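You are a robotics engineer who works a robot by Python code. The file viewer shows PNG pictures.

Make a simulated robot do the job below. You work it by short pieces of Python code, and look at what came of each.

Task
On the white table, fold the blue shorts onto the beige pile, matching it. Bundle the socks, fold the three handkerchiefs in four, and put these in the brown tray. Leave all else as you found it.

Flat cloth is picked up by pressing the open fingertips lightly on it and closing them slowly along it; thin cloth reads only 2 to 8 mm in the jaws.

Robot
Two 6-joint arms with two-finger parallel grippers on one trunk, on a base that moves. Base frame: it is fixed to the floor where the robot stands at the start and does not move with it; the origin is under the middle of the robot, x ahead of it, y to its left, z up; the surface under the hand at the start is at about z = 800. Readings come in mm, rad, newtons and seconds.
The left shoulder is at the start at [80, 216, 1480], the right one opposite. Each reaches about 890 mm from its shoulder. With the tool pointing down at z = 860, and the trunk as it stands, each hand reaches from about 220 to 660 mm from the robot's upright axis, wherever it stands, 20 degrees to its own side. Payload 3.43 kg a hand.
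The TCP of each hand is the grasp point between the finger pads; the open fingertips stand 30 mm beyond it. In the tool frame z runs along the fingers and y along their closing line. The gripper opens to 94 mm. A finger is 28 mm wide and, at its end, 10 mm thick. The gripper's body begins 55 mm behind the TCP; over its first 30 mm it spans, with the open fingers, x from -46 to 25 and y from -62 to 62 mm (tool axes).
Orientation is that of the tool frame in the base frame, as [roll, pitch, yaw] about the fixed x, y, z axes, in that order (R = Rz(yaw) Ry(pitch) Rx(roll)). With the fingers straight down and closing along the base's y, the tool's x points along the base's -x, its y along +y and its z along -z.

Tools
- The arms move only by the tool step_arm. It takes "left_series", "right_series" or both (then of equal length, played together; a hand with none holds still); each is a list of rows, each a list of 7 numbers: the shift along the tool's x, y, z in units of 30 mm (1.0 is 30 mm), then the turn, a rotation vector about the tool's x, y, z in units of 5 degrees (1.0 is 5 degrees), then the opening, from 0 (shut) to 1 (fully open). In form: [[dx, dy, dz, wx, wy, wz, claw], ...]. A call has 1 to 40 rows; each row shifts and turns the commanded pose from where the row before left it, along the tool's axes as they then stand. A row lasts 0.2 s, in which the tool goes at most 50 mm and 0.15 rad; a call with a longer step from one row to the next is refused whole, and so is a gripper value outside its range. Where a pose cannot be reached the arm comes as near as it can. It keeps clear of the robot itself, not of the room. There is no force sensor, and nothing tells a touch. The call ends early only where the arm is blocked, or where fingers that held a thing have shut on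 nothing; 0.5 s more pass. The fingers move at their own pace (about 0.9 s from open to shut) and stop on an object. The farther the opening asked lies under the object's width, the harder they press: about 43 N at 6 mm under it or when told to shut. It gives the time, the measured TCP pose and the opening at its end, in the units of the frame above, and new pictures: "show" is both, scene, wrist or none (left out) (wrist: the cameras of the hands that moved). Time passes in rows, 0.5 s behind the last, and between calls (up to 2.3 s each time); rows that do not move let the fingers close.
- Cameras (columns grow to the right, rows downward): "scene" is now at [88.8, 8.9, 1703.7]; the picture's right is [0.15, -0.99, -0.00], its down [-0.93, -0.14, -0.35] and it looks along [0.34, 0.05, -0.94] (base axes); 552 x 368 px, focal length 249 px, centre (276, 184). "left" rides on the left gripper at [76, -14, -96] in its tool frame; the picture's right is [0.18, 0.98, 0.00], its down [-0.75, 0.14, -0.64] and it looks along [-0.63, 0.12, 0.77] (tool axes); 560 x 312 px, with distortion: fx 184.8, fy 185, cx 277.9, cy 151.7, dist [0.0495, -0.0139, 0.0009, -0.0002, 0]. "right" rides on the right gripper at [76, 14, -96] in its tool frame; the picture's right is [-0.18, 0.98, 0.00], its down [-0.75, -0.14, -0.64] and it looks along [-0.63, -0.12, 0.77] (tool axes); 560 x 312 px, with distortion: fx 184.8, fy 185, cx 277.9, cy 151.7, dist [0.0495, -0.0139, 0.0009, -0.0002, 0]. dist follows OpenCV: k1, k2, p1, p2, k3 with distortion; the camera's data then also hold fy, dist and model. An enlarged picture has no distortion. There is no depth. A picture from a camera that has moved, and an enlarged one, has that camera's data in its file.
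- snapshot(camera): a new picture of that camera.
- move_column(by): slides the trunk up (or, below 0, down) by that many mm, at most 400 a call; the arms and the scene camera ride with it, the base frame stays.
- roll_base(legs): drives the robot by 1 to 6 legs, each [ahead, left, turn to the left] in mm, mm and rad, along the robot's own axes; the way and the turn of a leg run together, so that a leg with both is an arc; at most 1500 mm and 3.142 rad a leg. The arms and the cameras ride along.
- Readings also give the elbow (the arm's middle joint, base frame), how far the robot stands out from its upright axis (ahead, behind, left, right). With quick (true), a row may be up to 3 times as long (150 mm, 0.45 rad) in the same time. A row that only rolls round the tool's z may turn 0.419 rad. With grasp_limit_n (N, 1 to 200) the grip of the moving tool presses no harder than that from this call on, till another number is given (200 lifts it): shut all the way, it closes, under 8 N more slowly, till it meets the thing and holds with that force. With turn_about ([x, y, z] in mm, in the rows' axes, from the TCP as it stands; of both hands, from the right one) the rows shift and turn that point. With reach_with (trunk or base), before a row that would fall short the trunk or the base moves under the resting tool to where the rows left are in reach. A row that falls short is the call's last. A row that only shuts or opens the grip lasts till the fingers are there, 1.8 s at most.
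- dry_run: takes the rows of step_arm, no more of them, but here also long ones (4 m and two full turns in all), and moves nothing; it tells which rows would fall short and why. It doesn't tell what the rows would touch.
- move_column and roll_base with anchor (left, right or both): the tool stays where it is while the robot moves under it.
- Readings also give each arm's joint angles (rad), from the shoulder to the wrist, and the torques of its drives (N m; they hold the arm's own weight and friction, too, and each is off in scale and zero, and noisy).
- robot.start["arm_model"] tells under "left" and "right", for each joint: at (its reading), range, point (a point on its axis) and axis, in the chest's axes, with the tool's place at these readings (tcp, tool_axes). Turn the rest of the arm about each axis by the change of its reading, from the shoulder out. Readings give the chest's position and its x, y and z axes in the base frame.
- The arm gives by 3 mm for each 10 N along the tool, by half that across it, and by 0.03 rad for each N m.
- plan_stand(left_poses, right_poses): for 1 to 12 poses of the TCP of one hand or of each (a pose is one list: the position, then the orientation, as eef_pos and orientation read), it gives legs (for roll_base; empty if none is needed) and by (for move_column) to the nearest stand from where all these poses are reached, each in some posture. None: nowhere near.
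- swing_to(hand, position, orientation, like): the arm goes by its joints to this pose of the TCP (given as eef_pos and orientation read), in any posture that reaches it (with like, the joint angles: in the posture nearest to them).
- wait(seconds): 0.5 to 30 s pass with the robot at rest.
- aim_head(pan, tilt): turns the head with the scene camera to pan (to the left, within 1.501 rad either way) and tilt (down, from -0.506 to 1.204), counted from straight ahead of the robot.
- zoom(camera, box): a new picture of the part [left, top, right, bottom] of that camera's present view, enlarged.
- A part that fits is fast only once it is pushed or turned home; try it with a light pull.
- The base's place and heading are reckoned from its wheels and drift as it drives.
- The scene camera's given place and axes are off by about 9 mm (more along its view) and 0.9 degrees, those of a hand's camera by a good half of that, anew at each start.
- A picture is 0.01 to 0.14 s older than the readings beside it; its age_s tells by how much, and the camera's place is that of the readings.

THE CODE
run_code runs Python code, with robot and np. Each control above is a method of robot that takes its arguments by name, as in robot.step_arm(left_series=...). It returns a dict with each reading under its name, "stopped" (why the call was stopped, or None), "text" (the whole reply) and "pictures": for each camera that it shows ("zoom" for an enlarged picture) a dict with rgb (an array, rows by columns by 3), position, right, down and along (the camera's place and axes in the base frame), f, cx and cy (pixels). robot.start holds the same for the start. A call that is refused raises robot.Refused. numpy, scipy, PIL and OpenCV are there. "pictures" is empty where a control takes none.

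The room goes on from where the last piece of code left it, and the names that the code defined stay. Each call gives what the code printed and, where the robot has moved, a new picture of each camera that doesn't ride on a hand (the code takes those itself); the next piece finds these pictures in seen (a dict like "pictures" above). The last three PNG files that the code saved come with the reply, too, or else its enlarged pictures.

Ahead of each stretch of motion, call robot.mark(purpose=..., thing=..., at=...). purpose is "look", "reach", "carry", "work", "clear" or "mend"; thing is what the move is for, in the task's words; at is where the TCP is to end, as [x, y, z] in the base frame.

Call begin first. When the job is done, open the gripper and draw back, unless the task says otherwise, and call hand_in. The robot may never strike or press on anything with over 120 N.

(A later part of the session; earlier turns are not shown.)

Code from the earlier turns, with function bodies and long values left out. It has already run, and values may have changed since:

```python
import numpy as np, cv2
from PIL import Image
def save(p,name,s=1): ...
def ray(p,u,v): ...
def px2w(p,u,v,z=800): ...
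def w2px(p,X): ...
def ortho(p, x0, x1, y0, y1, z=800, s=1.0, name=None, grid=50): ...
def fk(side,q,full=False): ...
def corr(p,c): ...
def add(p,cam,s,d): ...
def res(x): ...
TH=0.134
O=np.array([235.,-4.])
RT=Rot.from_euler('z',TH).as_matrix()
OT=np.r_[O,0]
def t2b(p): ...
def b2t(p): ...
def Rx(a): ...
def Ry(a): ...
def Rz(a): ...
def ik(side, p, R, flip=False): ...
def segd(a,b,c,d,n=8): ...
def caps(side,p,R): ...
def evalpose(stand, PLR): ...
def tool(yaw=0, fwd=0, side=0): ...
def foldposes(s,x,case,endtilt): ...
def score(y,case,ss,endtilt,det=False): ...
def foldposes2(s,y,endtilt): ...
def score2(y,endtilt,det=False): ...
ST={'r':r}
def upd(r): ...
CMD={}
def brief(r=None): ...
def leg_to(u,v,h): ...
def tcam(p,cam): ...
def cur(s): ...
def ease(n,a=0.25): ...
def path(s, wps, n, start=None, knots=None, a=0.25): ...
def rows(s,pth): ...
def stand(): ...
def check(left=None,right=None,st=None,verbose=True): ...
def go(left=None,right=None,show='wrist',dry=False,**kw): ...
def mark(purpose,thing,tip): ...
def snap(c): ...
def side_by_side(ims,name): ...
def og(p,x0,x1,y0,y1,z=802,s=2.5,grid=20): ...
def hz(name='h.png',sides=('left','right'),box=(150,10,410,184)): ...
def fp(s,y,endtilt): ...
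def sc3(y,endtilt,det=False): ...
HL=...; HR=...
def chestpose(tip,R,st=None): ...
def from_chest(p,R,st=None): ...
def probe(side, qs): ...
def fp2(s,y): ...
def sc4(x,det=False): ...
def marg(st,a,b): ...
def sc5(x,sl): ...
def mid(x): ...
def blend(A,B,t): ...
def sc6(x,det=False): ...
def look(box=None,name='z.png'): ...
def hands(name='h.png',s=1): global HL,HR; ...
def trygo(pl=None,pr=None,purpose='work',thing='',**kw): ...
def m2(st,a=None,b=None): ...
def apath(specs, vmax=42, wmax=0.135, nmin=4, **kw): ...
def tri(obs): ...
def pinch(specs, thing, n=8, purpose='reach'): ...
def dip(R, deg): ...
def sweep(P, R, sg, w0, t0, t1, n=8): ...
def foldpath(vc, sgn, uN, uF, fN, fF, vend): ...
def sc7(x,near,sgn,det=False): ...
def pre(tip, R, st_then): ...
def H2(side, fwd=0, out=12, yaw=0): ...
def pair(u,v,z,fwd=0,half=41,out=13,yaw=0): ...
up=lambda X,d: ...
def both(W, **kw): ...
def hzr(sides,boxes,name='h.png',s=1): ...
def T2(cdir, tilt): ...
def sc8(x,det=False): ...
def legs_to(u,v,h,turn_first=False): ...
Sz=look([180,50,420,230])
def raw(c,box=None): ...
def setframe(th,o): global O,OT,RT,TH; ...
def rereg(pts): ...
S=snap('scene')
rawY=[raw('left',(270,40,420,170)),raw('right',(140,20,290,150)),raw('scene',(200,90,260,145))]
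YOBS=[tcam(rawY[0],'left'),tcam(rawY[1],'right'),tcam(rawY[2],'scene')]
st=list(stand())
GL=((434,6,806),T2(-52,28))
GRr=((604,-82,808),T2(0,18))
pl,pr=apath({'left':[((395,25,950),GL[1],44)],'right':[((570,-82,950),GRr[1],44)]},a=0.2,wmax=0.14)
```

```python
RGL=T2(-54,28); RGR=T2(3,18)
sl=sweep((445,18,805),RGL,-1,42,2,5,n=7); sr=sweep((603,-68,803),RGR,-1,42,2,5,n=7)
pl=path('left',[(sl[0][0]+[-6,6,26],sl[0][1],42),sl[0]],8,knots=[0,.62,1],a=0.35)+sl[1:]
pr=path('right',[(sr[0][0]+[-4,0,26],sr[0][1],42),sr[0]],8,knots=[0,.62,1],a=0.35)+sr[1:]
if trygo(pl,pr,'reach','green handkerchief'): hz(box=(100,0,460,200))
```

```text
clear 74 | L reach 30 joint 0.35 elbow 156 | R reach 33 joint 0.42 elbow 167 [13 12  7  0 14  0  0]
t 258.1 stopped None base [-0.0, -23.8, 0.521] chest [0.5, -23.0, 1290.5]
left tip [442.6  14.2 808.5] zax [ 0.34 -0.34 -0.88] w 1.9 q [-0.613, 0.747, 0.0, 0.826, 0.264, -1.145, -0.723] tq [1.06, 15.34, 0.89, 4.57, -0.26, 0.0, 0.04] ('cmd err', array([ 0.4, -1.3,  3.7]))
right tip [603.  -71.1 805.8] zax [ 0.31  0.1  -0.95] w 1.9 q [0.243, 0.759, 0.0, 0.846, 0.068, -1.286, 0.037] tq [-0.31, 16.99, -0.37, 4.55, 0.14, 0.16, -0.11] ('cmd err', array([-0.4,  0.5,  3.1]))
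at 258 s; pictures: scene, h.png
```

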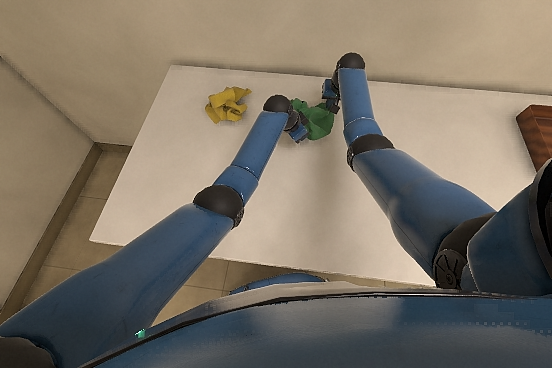

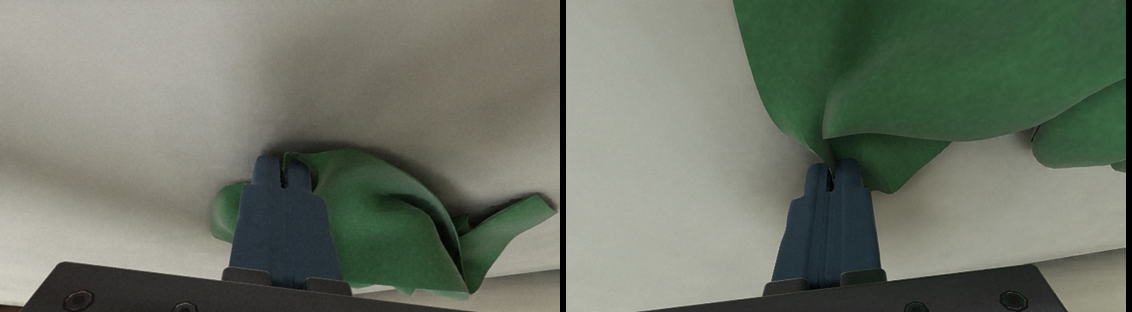

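```python
stF=(-235,-820,0.58,1405)
def edgepair(u,v,z,side,fl=28,fr=18,half=116,yaw=0):
    Y=Rz(np.radians(yaw)); c=np.array([u,v,z],float); d=Y@np.array([half,0,0.])
    return (c-d,Y@tool(0,fl,side)),(c+d,Y@tool(0,fr,side))
for v,z,sd in [(-380,1100,35),(-400,1040,35),(-520,920,30),(-660,815,20)]: print(m2(stF,*edgepair(195,v,z,sd)))
for v,z,sd in [(-545,803,0),(-545,880,2),(-430,948,10),(-500,882,24),(-583,812,38)]: print('fold',m2(stF,*edgepair(195,v,z,sd,8,0,112)))
A,B=edgepair(195,-380,1100,35); st=list(stF)
a=pre(*A,stF); b=pre(*B,stF); print(a[0],b[0])
```

```text
cl 95 l reach 379 joint 0.12 elb 184 q[-0.22  0.03  2.44 -0.32 -1.76 -0.7 ] | r reach 137 joint 0.53 elb 279 q[-0.42  0.65  1.51  0.04 -1.48  1.11]
cl 95 l reach 354 joint 0.21 elb 181 q[-0.29 -0.11  2.36 -0.36 -1.56 -0.57] | r reach 136 joint 0.57 elb 252 q[-0.4   0.54  1.5   0.05 -1.36  1.08]
cl 95 l reach 285 joint 0.28 elb 186 q[-0.69 -0.26  2.12 -0.52 -1.38 -0.05] | r reach 161 joint 0.71 elb 201 q[-0.26  0.23  1.62  0.09 -1.26  0.93]
cl 74 l reach 194 joint -0.10 elb 182 q[-1.07 -0.18  1.77 -0.53 -1.31  0.47] | r reach 158 joint 0.84 elb 184 q[-0.07  0.02  1.61  0.08 -1.17  0.69]
fold cl 95 l reach 181 joint 0.48 elb 182 q[-0.43 -0.04  1.71  0.02 -1.53 -0.15] | r reach 27 joint 0.61 elb 270 q[-0.28  0.61  0.78 -0.   -1.39  0.86]
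fold cl 95 l reach 236 joint 0.24 elb 182 q[-0.45 -0.03  1.93 -0.02 -1.77 -0.13] | r reach 72 joint 0.34 elb 254 q[-0.27  0.54  1.14  0.02 -1.66  0.85]
fold cl 95 l reach 258 joint 0.10 elb 187 q[-0.22  0.08  2.02 -0.12 -1.91 -0.42] | r reach 40 joint 0.45 elb 316 q[-0.36  0.79  0.91  0.1  -1.56  0.94]
fold cl 87 l reach 226 joint 0.32 elb 182 q[-0.58 -0.04  1.9  -0.42 -1.69 -0.12] | r reach 90 joint 0.61 elb 233 q[-0.21  0.44  1.26  0.29 -1.4   0.78]
fold cl 50 l reach 138 joint 0.02 elb 184 q[-0.95  0.02  1.51 -0.67 -1.63  0.31] | r reach 95 joint 0.84 elb 198 q[ 0.01  0.21  1.29  0.6  -1.17  0.42]
[194.99930539 372.89915761 985.5       ] [421.00794501 320.51504918 985.5       ]
at 258 s; pictures: none, as the robot has not moved
```

```python
stF=(-235,-825,0.58,1405)
mark('carry','green handkerchief',(442,14,920))
upd(robot.move_column(by=115)); CMD.clear()
A,B=edgepair(195,-385,1105,28); a=pre(*A,stF); b=pre(*B,stF)
Am,Bm=edgepair(440,20,1075,14,28,20,112,yaw=-25)
pl,pr=apath({'left':[(*Am,0),(*a,0)],'right':[(*Bm,0),(*b,0)]},knots=[0,.38,1],vmax=36,a=0.25)
if trygo(pl,pr,'carry','green handkerchief'): hands(); Sz=look([130,20,400,260])
```

```text
clear 39 | L reach 36 joint 0.07 elbow 188 | R reach 36 joint 0.18 elbow 262 [10  0 18 25  0 14 15]
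t 265.8 stopped None base [-0.0, -23.8, 0.521] chest [2.2, -21.9, 1405.3]
left tip [ 195.6  372.5 1106.2] zax [ 0.55  0.3  -0.78] w 1.9 q [-0.152, 0.096, 0.0, 2.449, -0.199, -1.888, -0.677] tq [0.1, 7.86, 0.7, 4.95, -0.29, 0.79, 0.03] ('cmd err', array([-1.5, -0.9,  0.9]))
right tip [ 422.2  320.4 1106.2] zax [ 0.4   0.37 -0.84] w 1.9 q [-0.442, 0.723, 0.0, 1.44, -0.031, -1.588, 1.089] tq [0.29, 19.49, -0.3, 6.93, 0.06, 0.73, -0.2] ('cmd err', array([-1.1, -0.4,  0.9]))
at 267 s; pictures: scene, h.png, z.png
```

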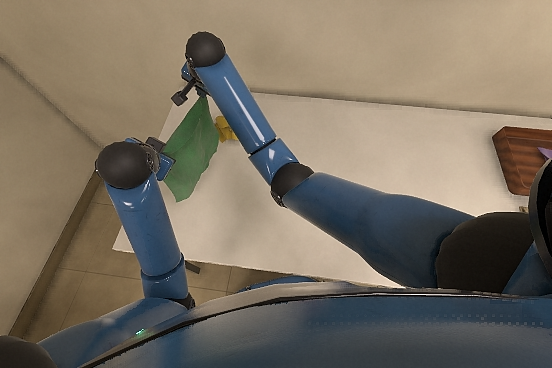

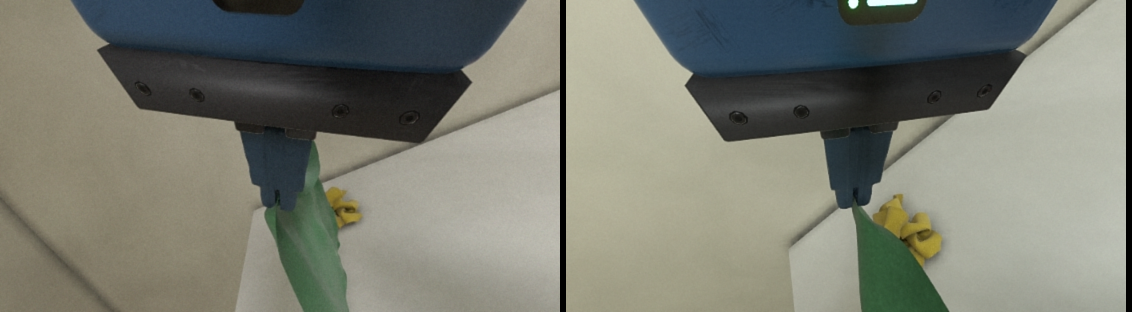

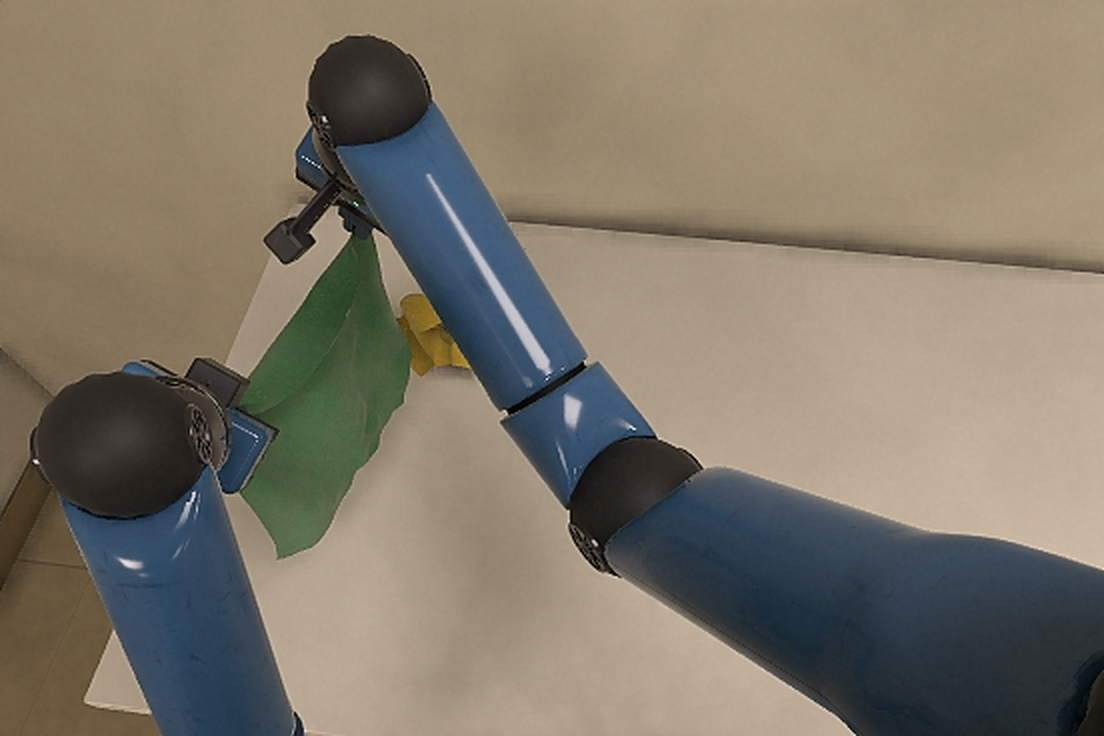

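```python
def planeview(p,a,b,m=80,down=340,s=2.0):
    a=np.array(a,float); b=np.array(b,float); e=(b-a); e[2]=0; L=np.linalg.norm(e); e/=L
    xs=np.arange(-m,L+m,1/s); zs=np.arange(40,-down,-1/s)
    W=a[None,None,:]+xs[None,:,None]*e+zs[:,None,None]*np.array([0,0,1.])
    uv=w2px(p,W).astype(np.float32); im=cv2.remap(np.ascontiguousarray(p['rgb']),uv[...,0],uv[...,1],cv2.INTER_CUBIC); ov=im.copy()
    for g in range(-50,int(L+m),50): cv2.line(ov,(int((g+m)*s),0),(int((g+m)*s),im.shape[0]),(0,255,255),1)
    for g in range(0,down,50): cv2.line(ov,(0,int((g+40)*s)),(im.shape[1],int((g+40)*s)),(0,255,255),1)
    return cv2.addWeighted(ov,.25,im,.75,0)
Sz=look([140,85,260,210]); Image.fromarray(planeview(Sz,cur('left')[0],cur('right')[0])).save('b.png')
```

```text
at 267 s; pictures: z.png, b.png
```

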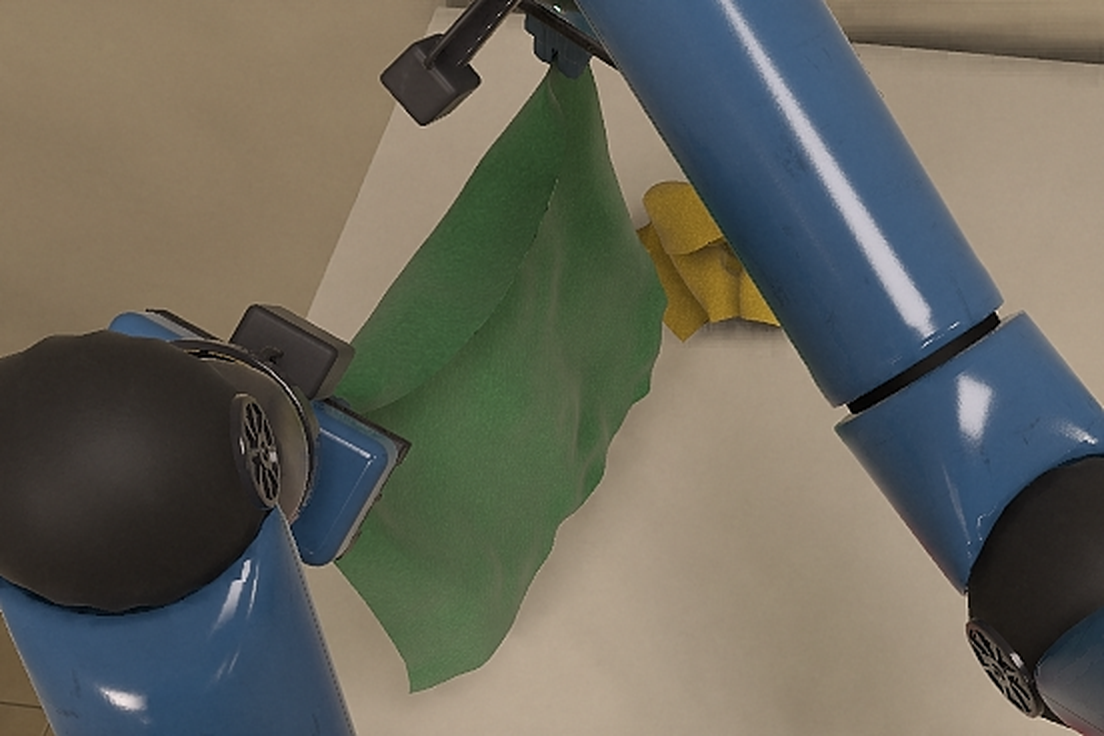

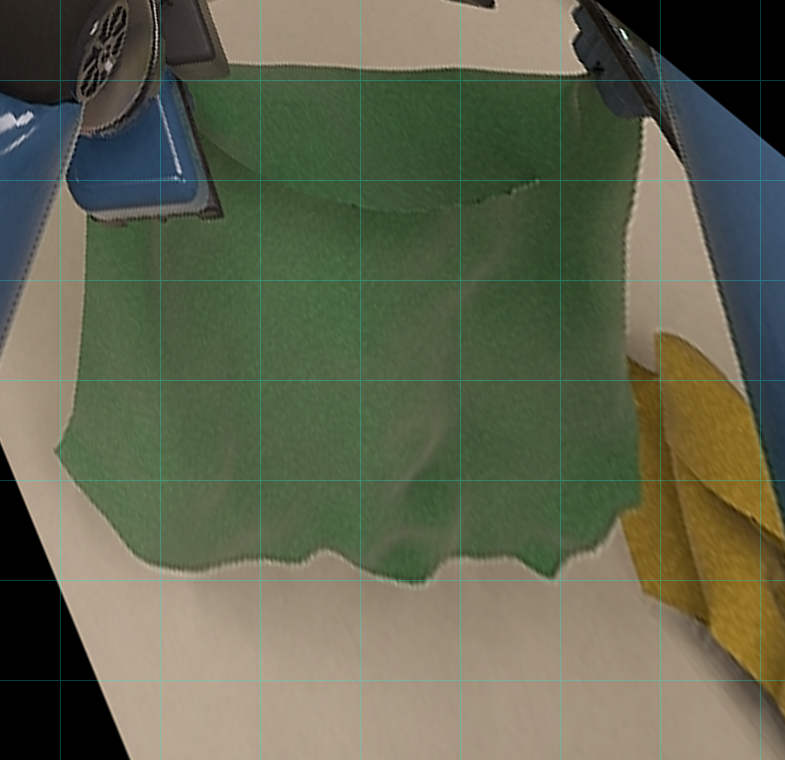

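```python
mark('carry','green handkerchief',(79,-385,1105))
upd(robot.roll_base(legs=[leg_to(*stF[:3])])); CMD.clear(); brief(); print(stand())
S=snap('scene'); Image.fromarray(og(S,-100,800,-1300,0,z=800,s=1.0,grid=50)).save('a.png')
```

```text
t 272.9 stopped None base [121.1, -849.1, 0.752] chest [121.9, -852.0, 1405.3]
left tip [  80.6 -383.4 1106.4] zax [ 0.46  0.42 -0.78] w 1.9 q [-0.154, 0.098, 0.0, 2.449, -0.199, -1.89, -0.679] tq [0.65, 8.52, 1.07, 4.55, -0.14, 0.72, 0.01] 
right tip [ 313.  -382.8 1106.1] zax [ 0.31  0.45 -0.84] w 1.9 q [-0.442, 0.723, 0.0, 1.44, -0.03, -1.588, 1.089] tq [-0.13, 20.37, -0.37, 6.42, -0.08, 0.68, -0.17] 
(np.float64(-231.98972284280717), np.float64(-822.3982549967977), np.float64(0.5818506290902622), np.float64(1405.3))
at 274 s; pictures: scene, a.png
```

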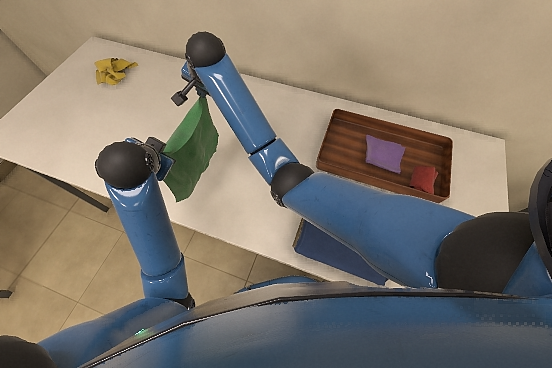

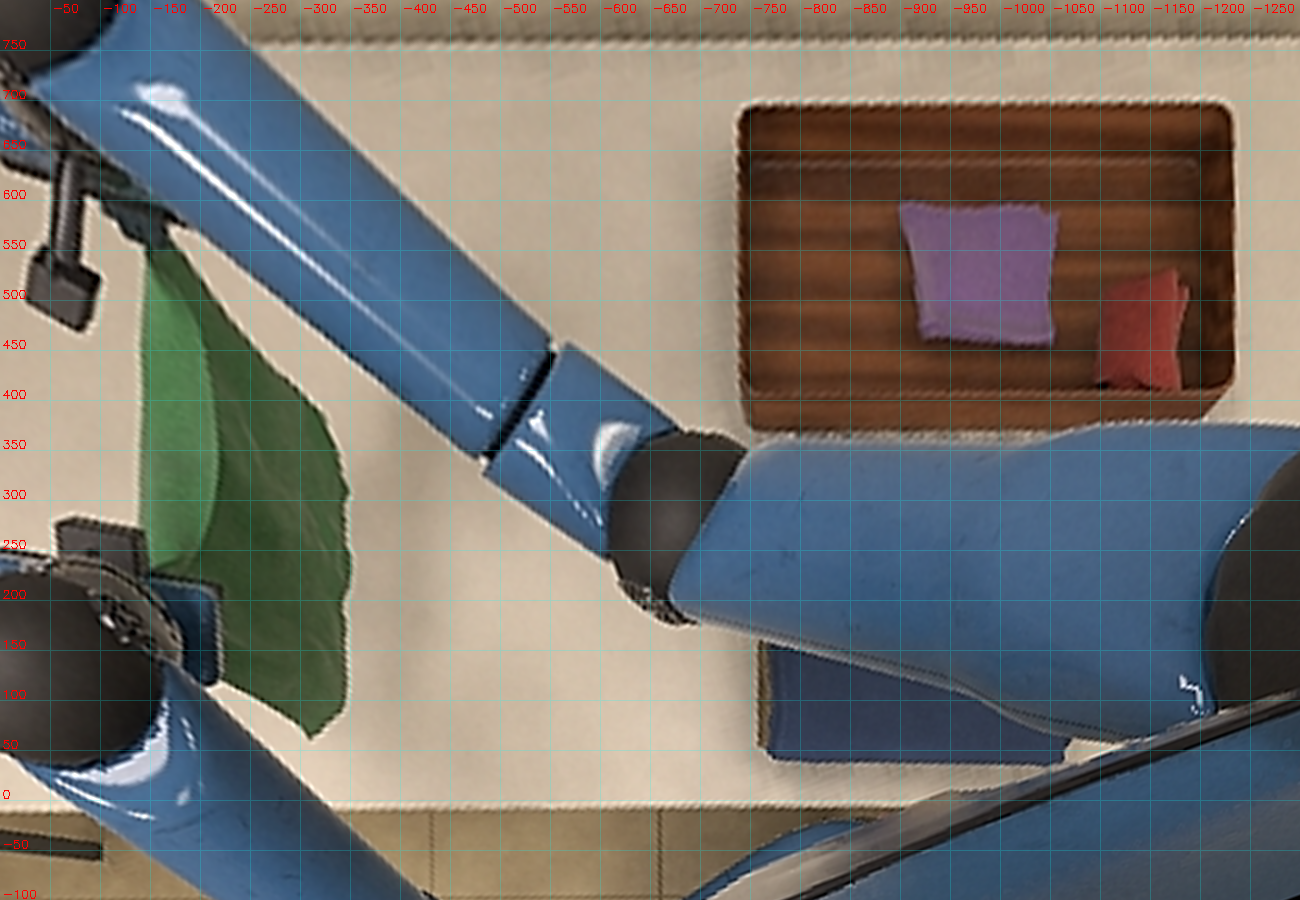

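```python
def laypath(W,fl=28,fr=18,half=117.5,u=195,**kw):
    L=[];Rr=[]
    for v,z,sd,g in W:
        a,b=edgepair(u,v,z,sd,fl,fr,half); L.append((a[0]+[0,0,14*np.sin(np.radians(fl))],a[1],g)); Rr.append((b[0]+[0,0,14*np.sin(np.radians(fr))],b[1],g))
    return apath({'left':L,'right':Rr},**kw)
pl,pr=laypath([(-392,1045,26,0),(-470,990,20,0),(-580,905,8,0),(-655,848,-6,0),(-660,830,-10,0)],vmax=26,a=0.2)
if trygo(pl,pr,'work','green handkerchief'): hands(); hz('a.png',box=(100,0,460,200)); Sz=look([150,100,360,270])
```

```text
clear 88 | L reach 240 joint 0.12 elbow 181 | R reach 113 joint 0.40 elbow 200 [18 22  0  5  3 17 18]
t 279.8 stopped None base [121.2, -849.2, 0.752] chest [122.0, -853.2, 1405.3]
left tip [  78.2 -660.3  836.9] zax [ 0.47 -0.15 -0.87] w 1.9 q [-0.681, -0.286, 0.0, 1.955, 0.115, -1.164, 0.126] tq [0.01, 3.11, 0.84, 7.46, 0.07, 0.57, 0.11] ('cmd err', array([ 0.7, -0.3,  0.3]))
right tip [ 313.3 -660.6  834.9] zax [ 0.31 -0.16 -0.94] w 1.9 q [-0.284, 0.243, 0.0, 1.421, -0.349, -1.58, 0.817] tq [0.18, 12.35, -0.15, 6.87, -0.35, 0.07, -0.2] ('cmd err', array([ 0.7, -0.7,  0.6]))
at 280 s; pictures: scene, h.png, a.png, z.png
```

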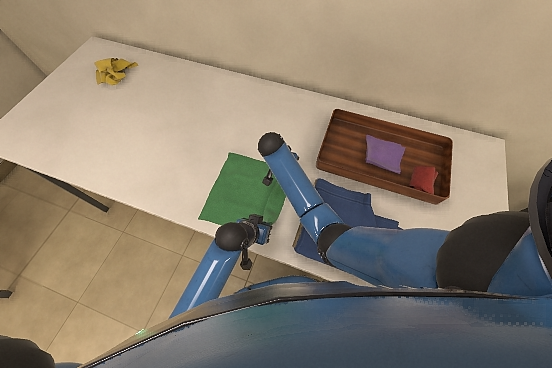

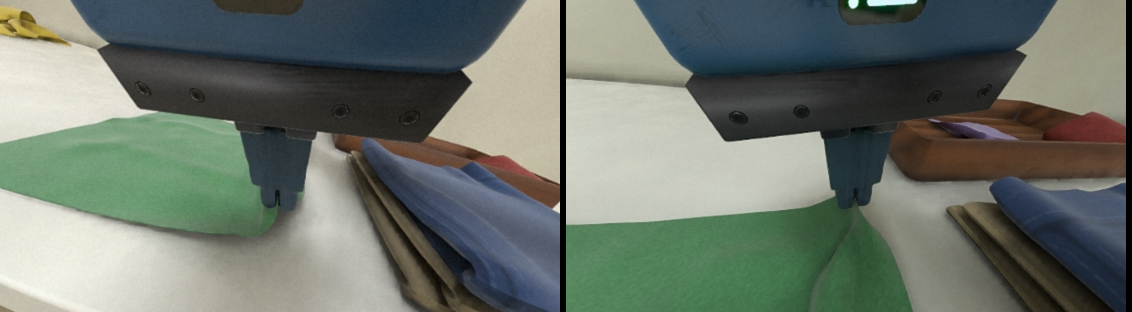

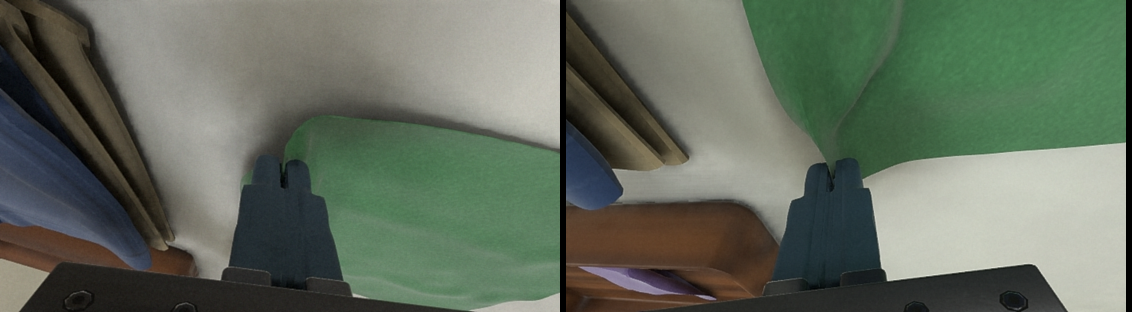

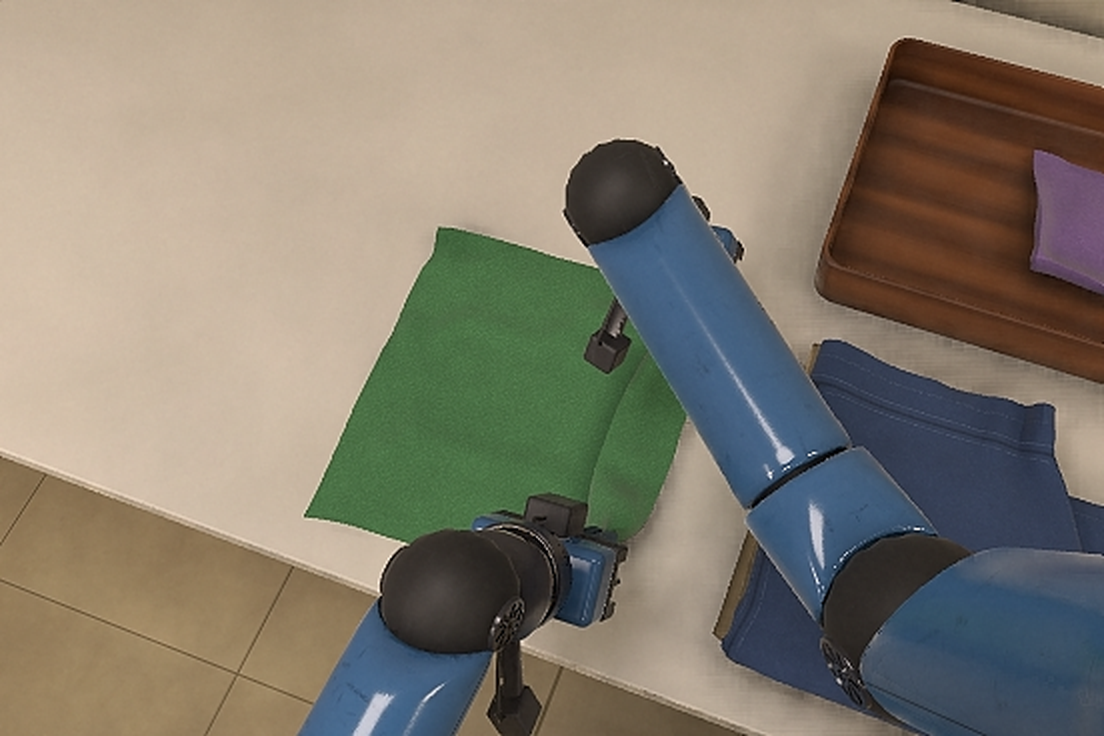

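```python
pl,pr=laypath([(-664,806,-6,0),(-682,804,-2,44),(-684,830,0,50)],knots=[0,.35,.75,1],nmin=11,a=0.1)
if trygo(pl,pr,'clear','green handkerchief'):
    pl,pr=apath({'left':[((75,-640,868),tool(0,18),56),((72,-570,880),tool(0,12),56)],'right':[((310,-640,868),tool(0,10),56),((305,-570,880),tool(0,3),56)]},a=0.3,vmax=26)
    if trygo(pl,pr,'reach','green handkerchief'):
        hands(); Sz=look([150,100,360,270]); side_by_side([og(Sz,0,400,-760,-380,z=801,s=1.7,grid=20),og(HL,0,400,-760,-380,z=801,s=1.7,grid=20)],'b.png')
```

```text
clear 85 | L reach 216 joint 0.06 elbow 185 | R reach 114 joint 0.45 elbow 190 [10  7 10 10  2  0 10]
t 282.4 stopped None base [121.1, -849.2, 0.752] chest [122.0, -853.4, 1405.3]
left tip [  78.1 -684.8  836.8] zax [ 0.47 -0.   -0.88] w 48.8 q [-0.906, -0.251, 0.0, 1.936, -0.157, -1.223, 0.347] tq [0.0, 4.47, 1.02, 6.3, -0.26, 0.51, 0.05] ('cmd err', array([ 0.6, -0.8,  0.2]))
right tip [ 313.  -685.5  834.8] zax [ 0.31  0.   -0.95] w 49.0 q [-0.182, 0.112, 0.0, 1.604, -0.218, -1.484, 0.756] tq [-0.06, 11.41, -0.38, 6.58, -0.27, 0.26, -0.17] ('cmd err', array([ 0.4, -1.5,  0.4]))
clear 84 | L reach 239 joint 0.08 elbow 181 | R reach 90 joint 0.30 elbow 191 [1 0 0 7 7 5 0]
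t 284.5 stopped None base [121.1, -849.2, 0.752] chest [122.1, -853.3, 1405.3]
left tip [  71.9 -570.4  879.8] zax [ 0.21  0.   -0.98] w 55.9 q [-0.489, -0.112, 0.0, 2.016, 0.017, -1.696, -0.086] tq [0.0, 6.18, 1.01, 6.28, -0.11, 0.25, 0.11] ('cmd err', array([-0. , -0.5, -0.1]))
right tip [ 306.  -570.9  881.1] zax [ 0.06 -0.   -1.  ] w 57.0 q [-0.272, 0.469, 0.0, 1.271, -0.044, -1.702, 0.845] tq [-0.5, 15.93, -0.3, 6.9, 0.04, -0.05, -0.16] ('cmd err', array([ 0.8, -0.9,  1. ]))
at 284 s; pictures: scene, h.png, z.png, b.png
```

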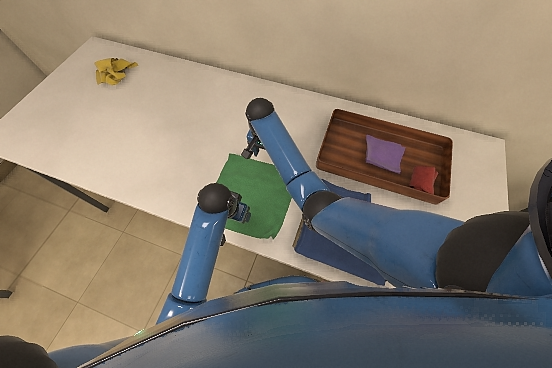

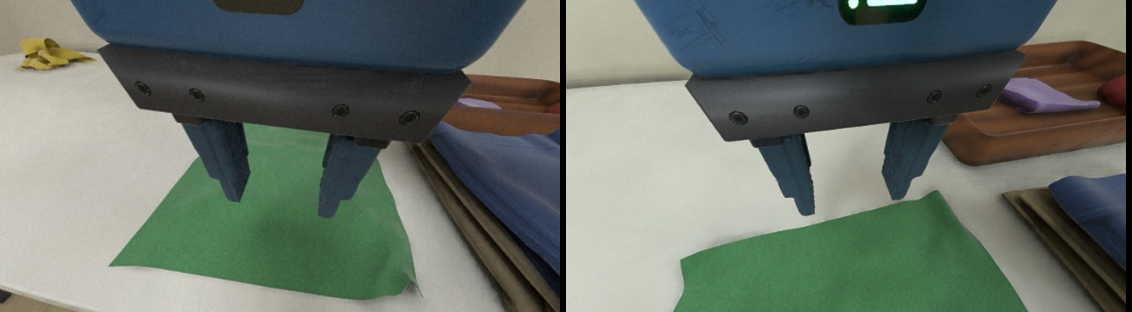

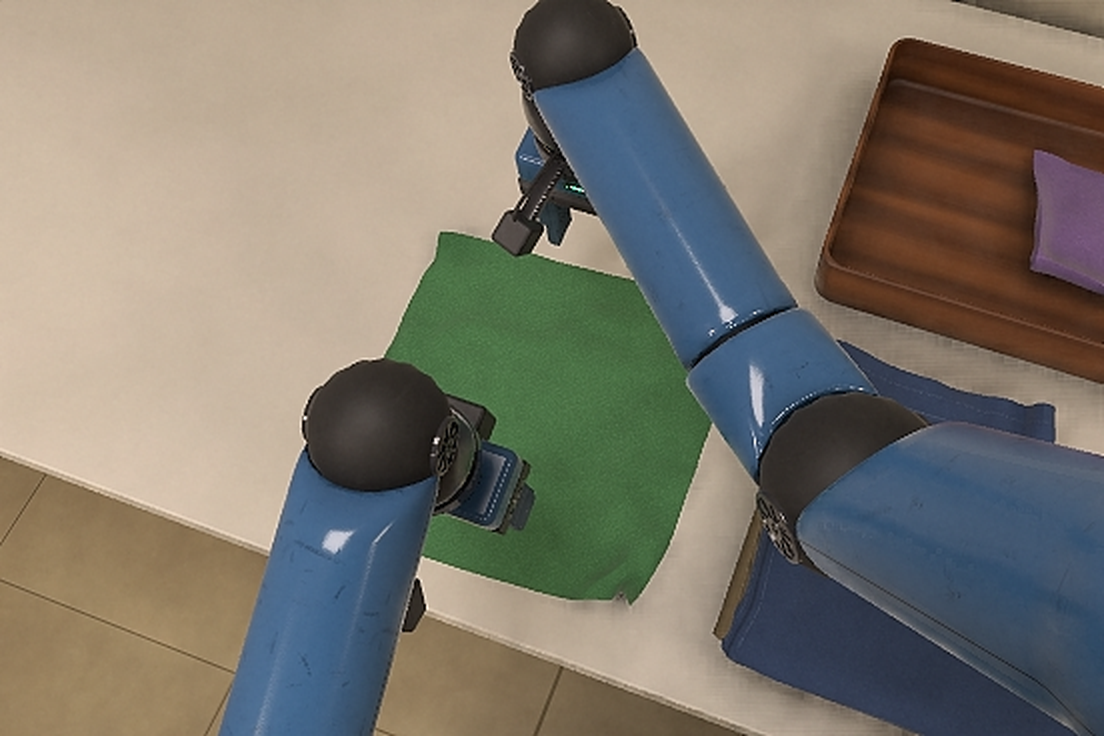

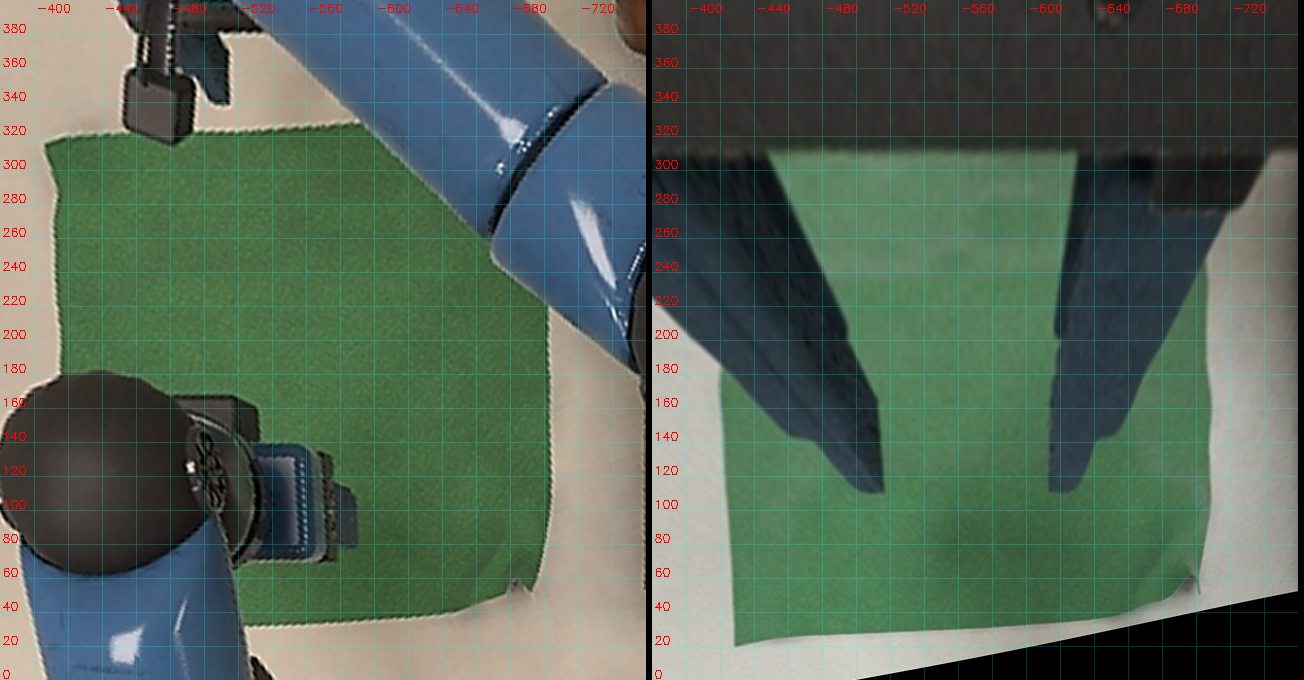

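```python
Image.fromarray(og(HR,200,380,-760,-380,z=801,s=2.5,grid=20)).save('b.png'); hzr(['left'],[(110,0,230,70)])
```

```text
at 284 s; pictures: b.png, h.png
```

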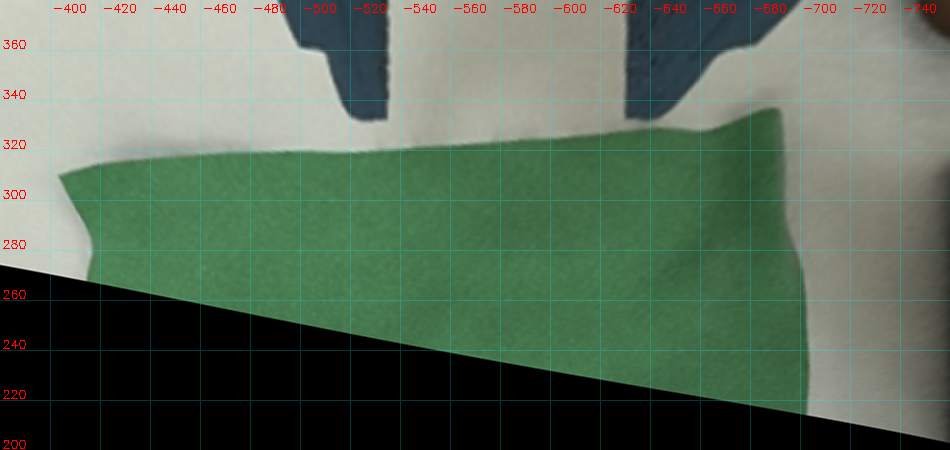

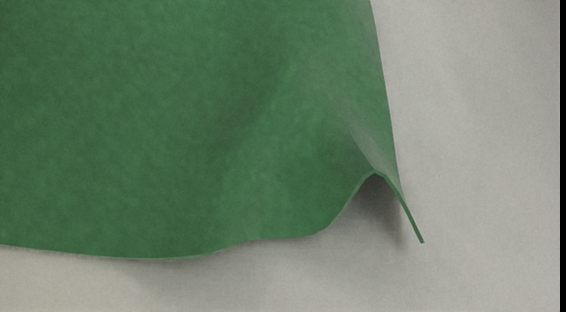

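```python
RN=tool(2.8,6); RF=tool(2.8,0); CMD.clear()
N0=np.array([61,-568,800.6]); F0=np.array([294,-557,799.2])
pl,pr=apath({'left':[(N0+[0,0,30],RN,56),(N0,RN,56)],'right':[(F0+[0,0,30],RF,56),(F0,RF,56)]},knots=[0,.6,1],nmin=8,a=0.35)
if trygo(pl,pr,'reach','green handkerchief'):
    pinch({'left':(N0,N0+[0,0,.6],RN,56),'right':(F0,F0+[0,0,.6],RF,56)},'green handkerchief',n=8); hz(box=(100,0,460,200))
    if max(ST['r']['left_width'],ST['r']['right_width'])<4 and min(ST['r']['left_width'],ST['r']['right_width'])>1.2:
        W=[(-558,880,2,10,2),(-505,950,6,15,1),(-422,953,10,16,0)]
        pl,pr=apath({'left':[((68,v-2*y,z),tool(y,f,sd),0) for v,z,sd,f,y in W],'right':[((301,v+2*y,z),tool(y,0,sd),0) for v,z,sd,f,y in W]},vmax=28,a=0.25)
        if trygo(pl,pr,'work','green handkerchief'): hands('a.png'); Sz=look([130,70,340,240])
```

```text
clear 96 | L reach 193 joint 0.32 elbow 181 | R reach 39 joint 0.32 elbow 240 [4 7 0 3 7 0 0]
t 287.0 stopped None base [121.1, -849.2, 0.752] chest [121.3, -854.0, 1405.3]
left tip [  61.5 -568.1  803.3] zax [ 0.11  0.   -0.99] w 55.9 q [-0.483, -0.096, 0.0, 1.768, 0.009, -1.566, -0.058] tq [0.34, 4.72, 1.47, 4.51, 0.09, 0.02, 0.03] ('cmd err', array([ 0.4, -0.2,  2.7]))
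right tip [ 293.8 -556.8  801.8] zax [-0.  0. -1.] w 55.8 q [-0.286, 0.541, 0.0, 0.901, 0.002, -1.443, 0.819] tq [-0.11, 14.58, -0.18, 4.85, 0.06, -0.1, -0.14] ('cmd err', array([-0.1,  0.2,  2.6]))
clear 98 | L reach 192 joint 0.44 elbow 181 | R reach 38 joint 0.57 elbow 255 [7 0 7 7 0 7 7]
t 298.1 stopped None base [121.2, -849.2, 0.752] chest [121.5, -853.9, 1405.3]
left tip [  61.1 -568.2  803.3] zax [ 0.11 -0.   -0.99] w 2.2 q [-0.482, -0.096, 0.0, 1.77, 0.012, -1.567, -0.056] tq [0.32, 5.44, 1.23, 5.31, -0.01, 0.06, -0.04] ('cmd err', array([ 0. , -0.2,  2.1]))
right tip [ 293.6 -556.2  801.8] zax [-0.  0. -1.] w 2.4 q [-0.286, 0.538, 0.0, 0.908, 0.003, -1.443, 0.82] tq [-0.4, 15.03, -0.28, 5.19, 0.15, -0.03, -0.17] ('cmd err', array([-0.4,  0.7,  2. ]))
clear 98 | L reach 198 joint 0.16 elbow 181 | R reach 37 joint 0.22 elbow 248 [ 1  0  7  2 12  6  3]
t 301.1 stopped None base [121.1, -849.2, 0.752] chest [122.1, -853.1, 1405.3]
left tip [  68.5 -422.   953.6] zax [ 0.28  0.16 -0.95] w 2.0 q [-0.131, -0.023, 0.0, 2.143, -0.028, -1.792, -0.485] tq [0.39, 7.92, 0.71, 6.47, -0.09, 0.22, -0.02] ('cmd err', array([0.5, 0.1, 0.6]))
right tip [ 301.4 -421.6  952.6] zax [-0.    0.17 -0.98] w 2.4 q [-0.377, 0.81, 0.0, 0.885, 0.103, -1.552, 0.969] tq [-0.09, 20.67, -0.37, 7.09, 0.14, 0.27, -0.14] ('cmd err', array([ 0.5,  0.4, -0.4]))
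at 302 s; pictures: scene, h.png, a.png, z.png
```

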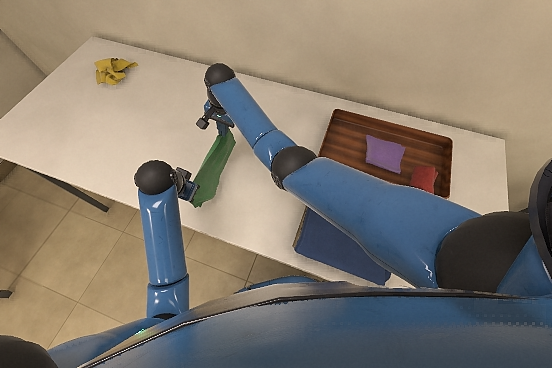

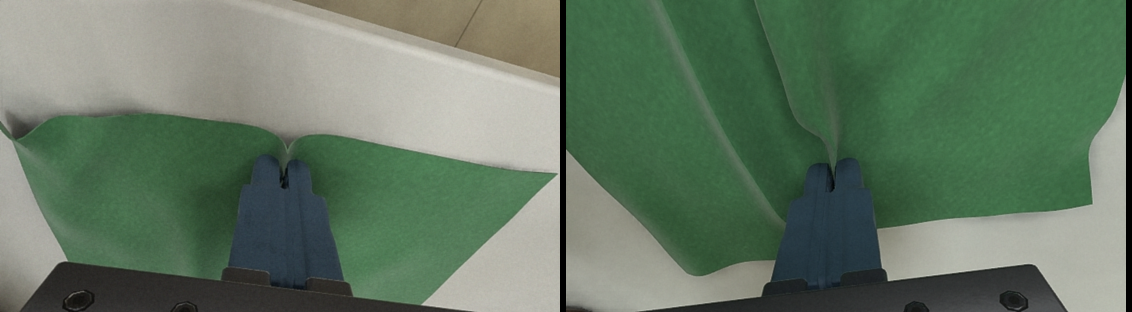

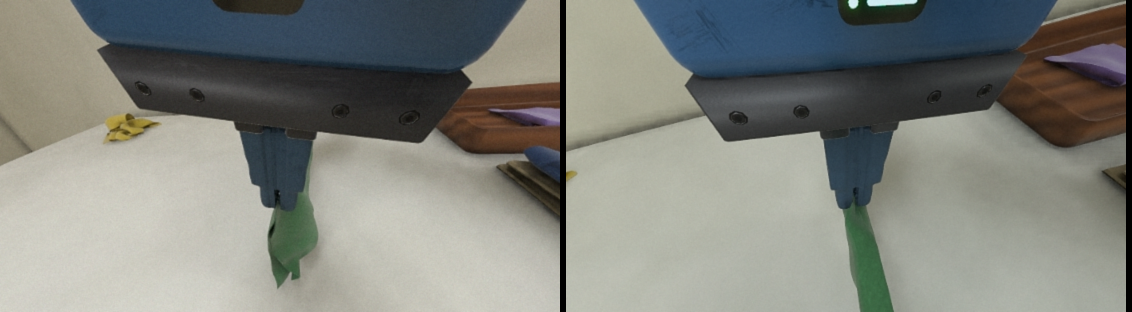

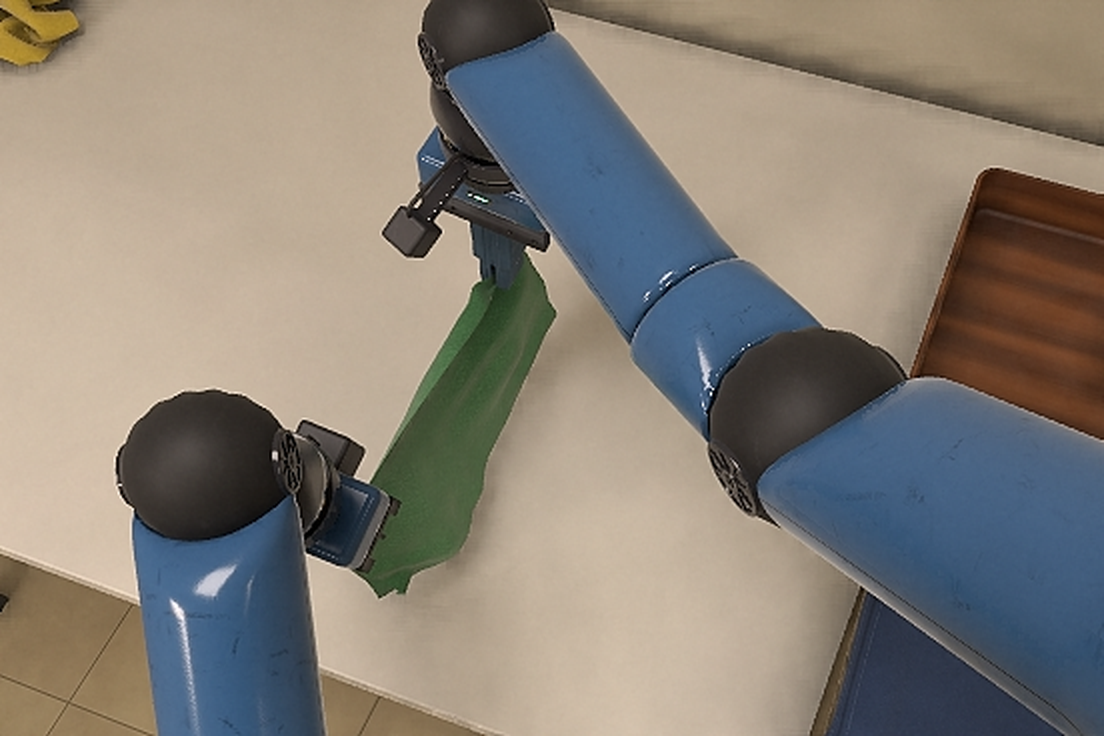

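```python
W=[(-438,918,15,12),(-490,884,24,9),(-544,839,33,5),(-577,812,38,4)]
pl,pr=apath({'left':[((68,v,z),tool(0,f,sd),0) for v,z,sd,f in W],'right':[((302,v,z),tool(0,0,sd),0) for v,z,sd,f in W]},vmax=20,a=0.2)
if trygo(pl,pr,'work','green handkerchief'): hz(box=(100,0,460,200)); Sz=look([160,120,340,260])
```

```text
clear 51 | L reach 141 joint 0.04 elbow 181 | R reach 39 joint 0.47 elbow 198 [14 14 14  6  0  0 14]
t 304.9 stopped None base [121.2, -849.2, 0.752] chest [122.4, -853.3, 1405.3]
left tip [  68.6 -577.   813.1] zax [ 0.07  0.61 -0.79] w 2.0 q [-0.927, 0.009, 0.0, 1.539, -0.644, -1.693, 0.286] tq [0.42, 7.43, 1.17, 6.7, -0.7, -0.04, -0.09] ('cmd err', array([0.6, 0.1, 1.2]))
right tip [ 301.7 -577.1  811. ] zax [-0.    0.62 -0.79] w 2.4 q [-0.017, 0.202, 0.0, 1.292, 0.592, -1.155, 0.452] tq [-0.68, 12.15, -0.35, 7.02, 0.55, 0.38, -0.13] ('cmd err', array([-0.2, -0.1, -1. ]))
at 305 s; pictures: scene, h.png, z.png
```

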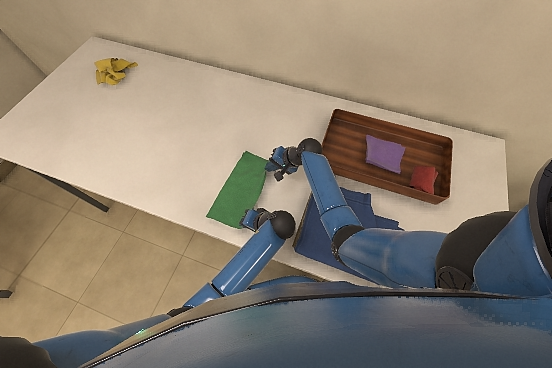

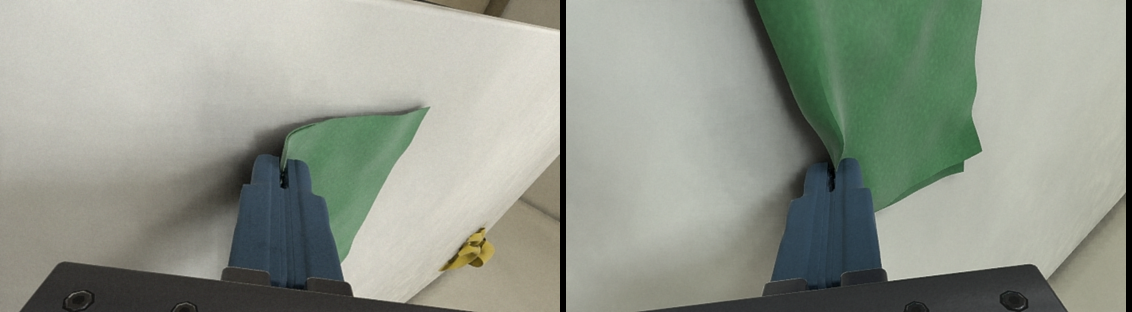

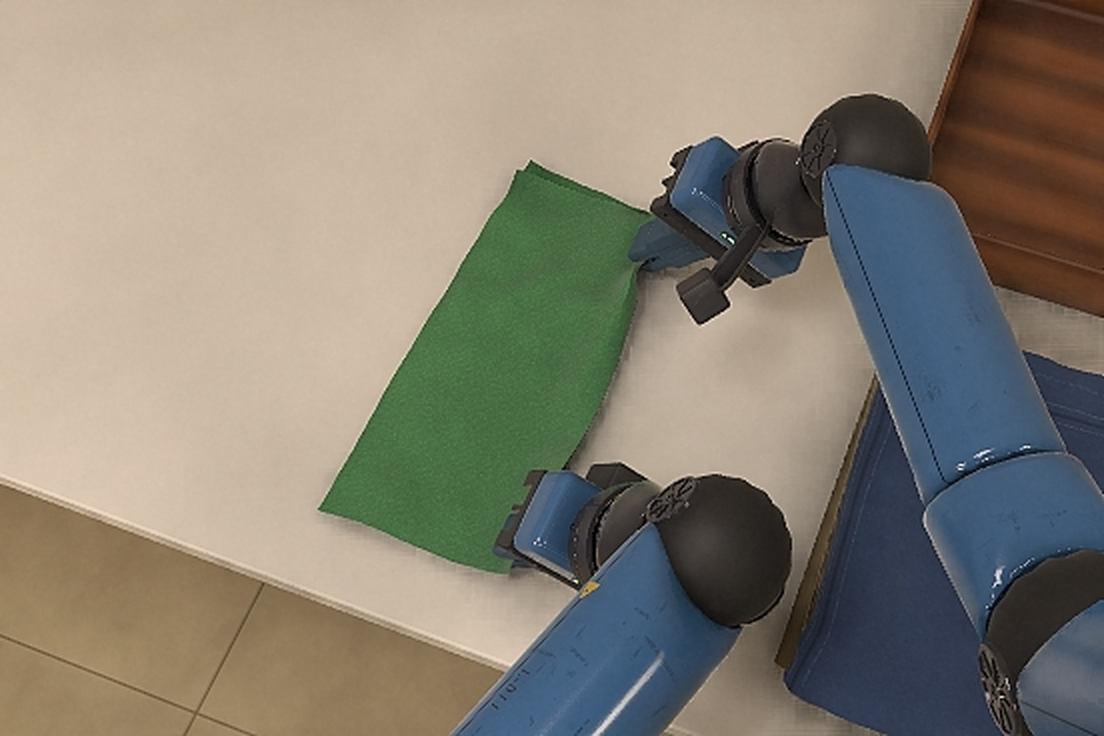

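```python
W=[(-581,819,37,4,20),(-604,848,28,6,30),(-597,885,15,8,50)]
pl,pr=apath({'left':[((68,v,z),tool(0,f,sd),g) for v,z,sd,f,g in W],'right':[((302,v,z),tool(0,0,sd),g) for v,z,sd,f,g in W]},knots=[0,.35,.7,1],nmin=9,a=0.15)
if trygo(pl,pr,'clear','green handkerchief'):
    hands(); Sz=look([160,120,340,260]); side_by_side([og(p_,0,380,-640,-420,z=802,s=2,grid=20) for p_ in (Sz,HL,HR)],'b.png')
```

```text
clear 50 | L reach 142 joint 0.04 elbow 181 | R reach 97 joint 0.37 elbow 197 [2 0 2 8 0 8 4]
t 307.2 stopped None base [121.1, -849.2, 0.752] chest [122.5, -853.4, 1405.3]
left tip [  68.2 -597.4  886.2] zax [ 0.14  0.25 -0.96] w 50.2 q [-0.761, -0.07, 0.0, 1.977, -0.288, -1.799, 0.077] tq [0.2, 6.73, 1.25, 6.23, -0.46, 0.25, 0.06] ('cmd err', array([ 0.2, -0.4,  1.2]))
right tip [ 301.7 -597.2  884.9] zax [-0.    0.26 -0.97] w 50.3 q [-0.133, 0.304, 0.0, 1.513, 0.197, -1.642, 0.754] tq [-0.34, 14.4, -0.31, 6.93, 0.17, 0.29, -0.14] ('cmd err', array([-0.3, -0.2, -0.1]))
at 307 s; pictures: scene, h.png, z.png, b.png
```

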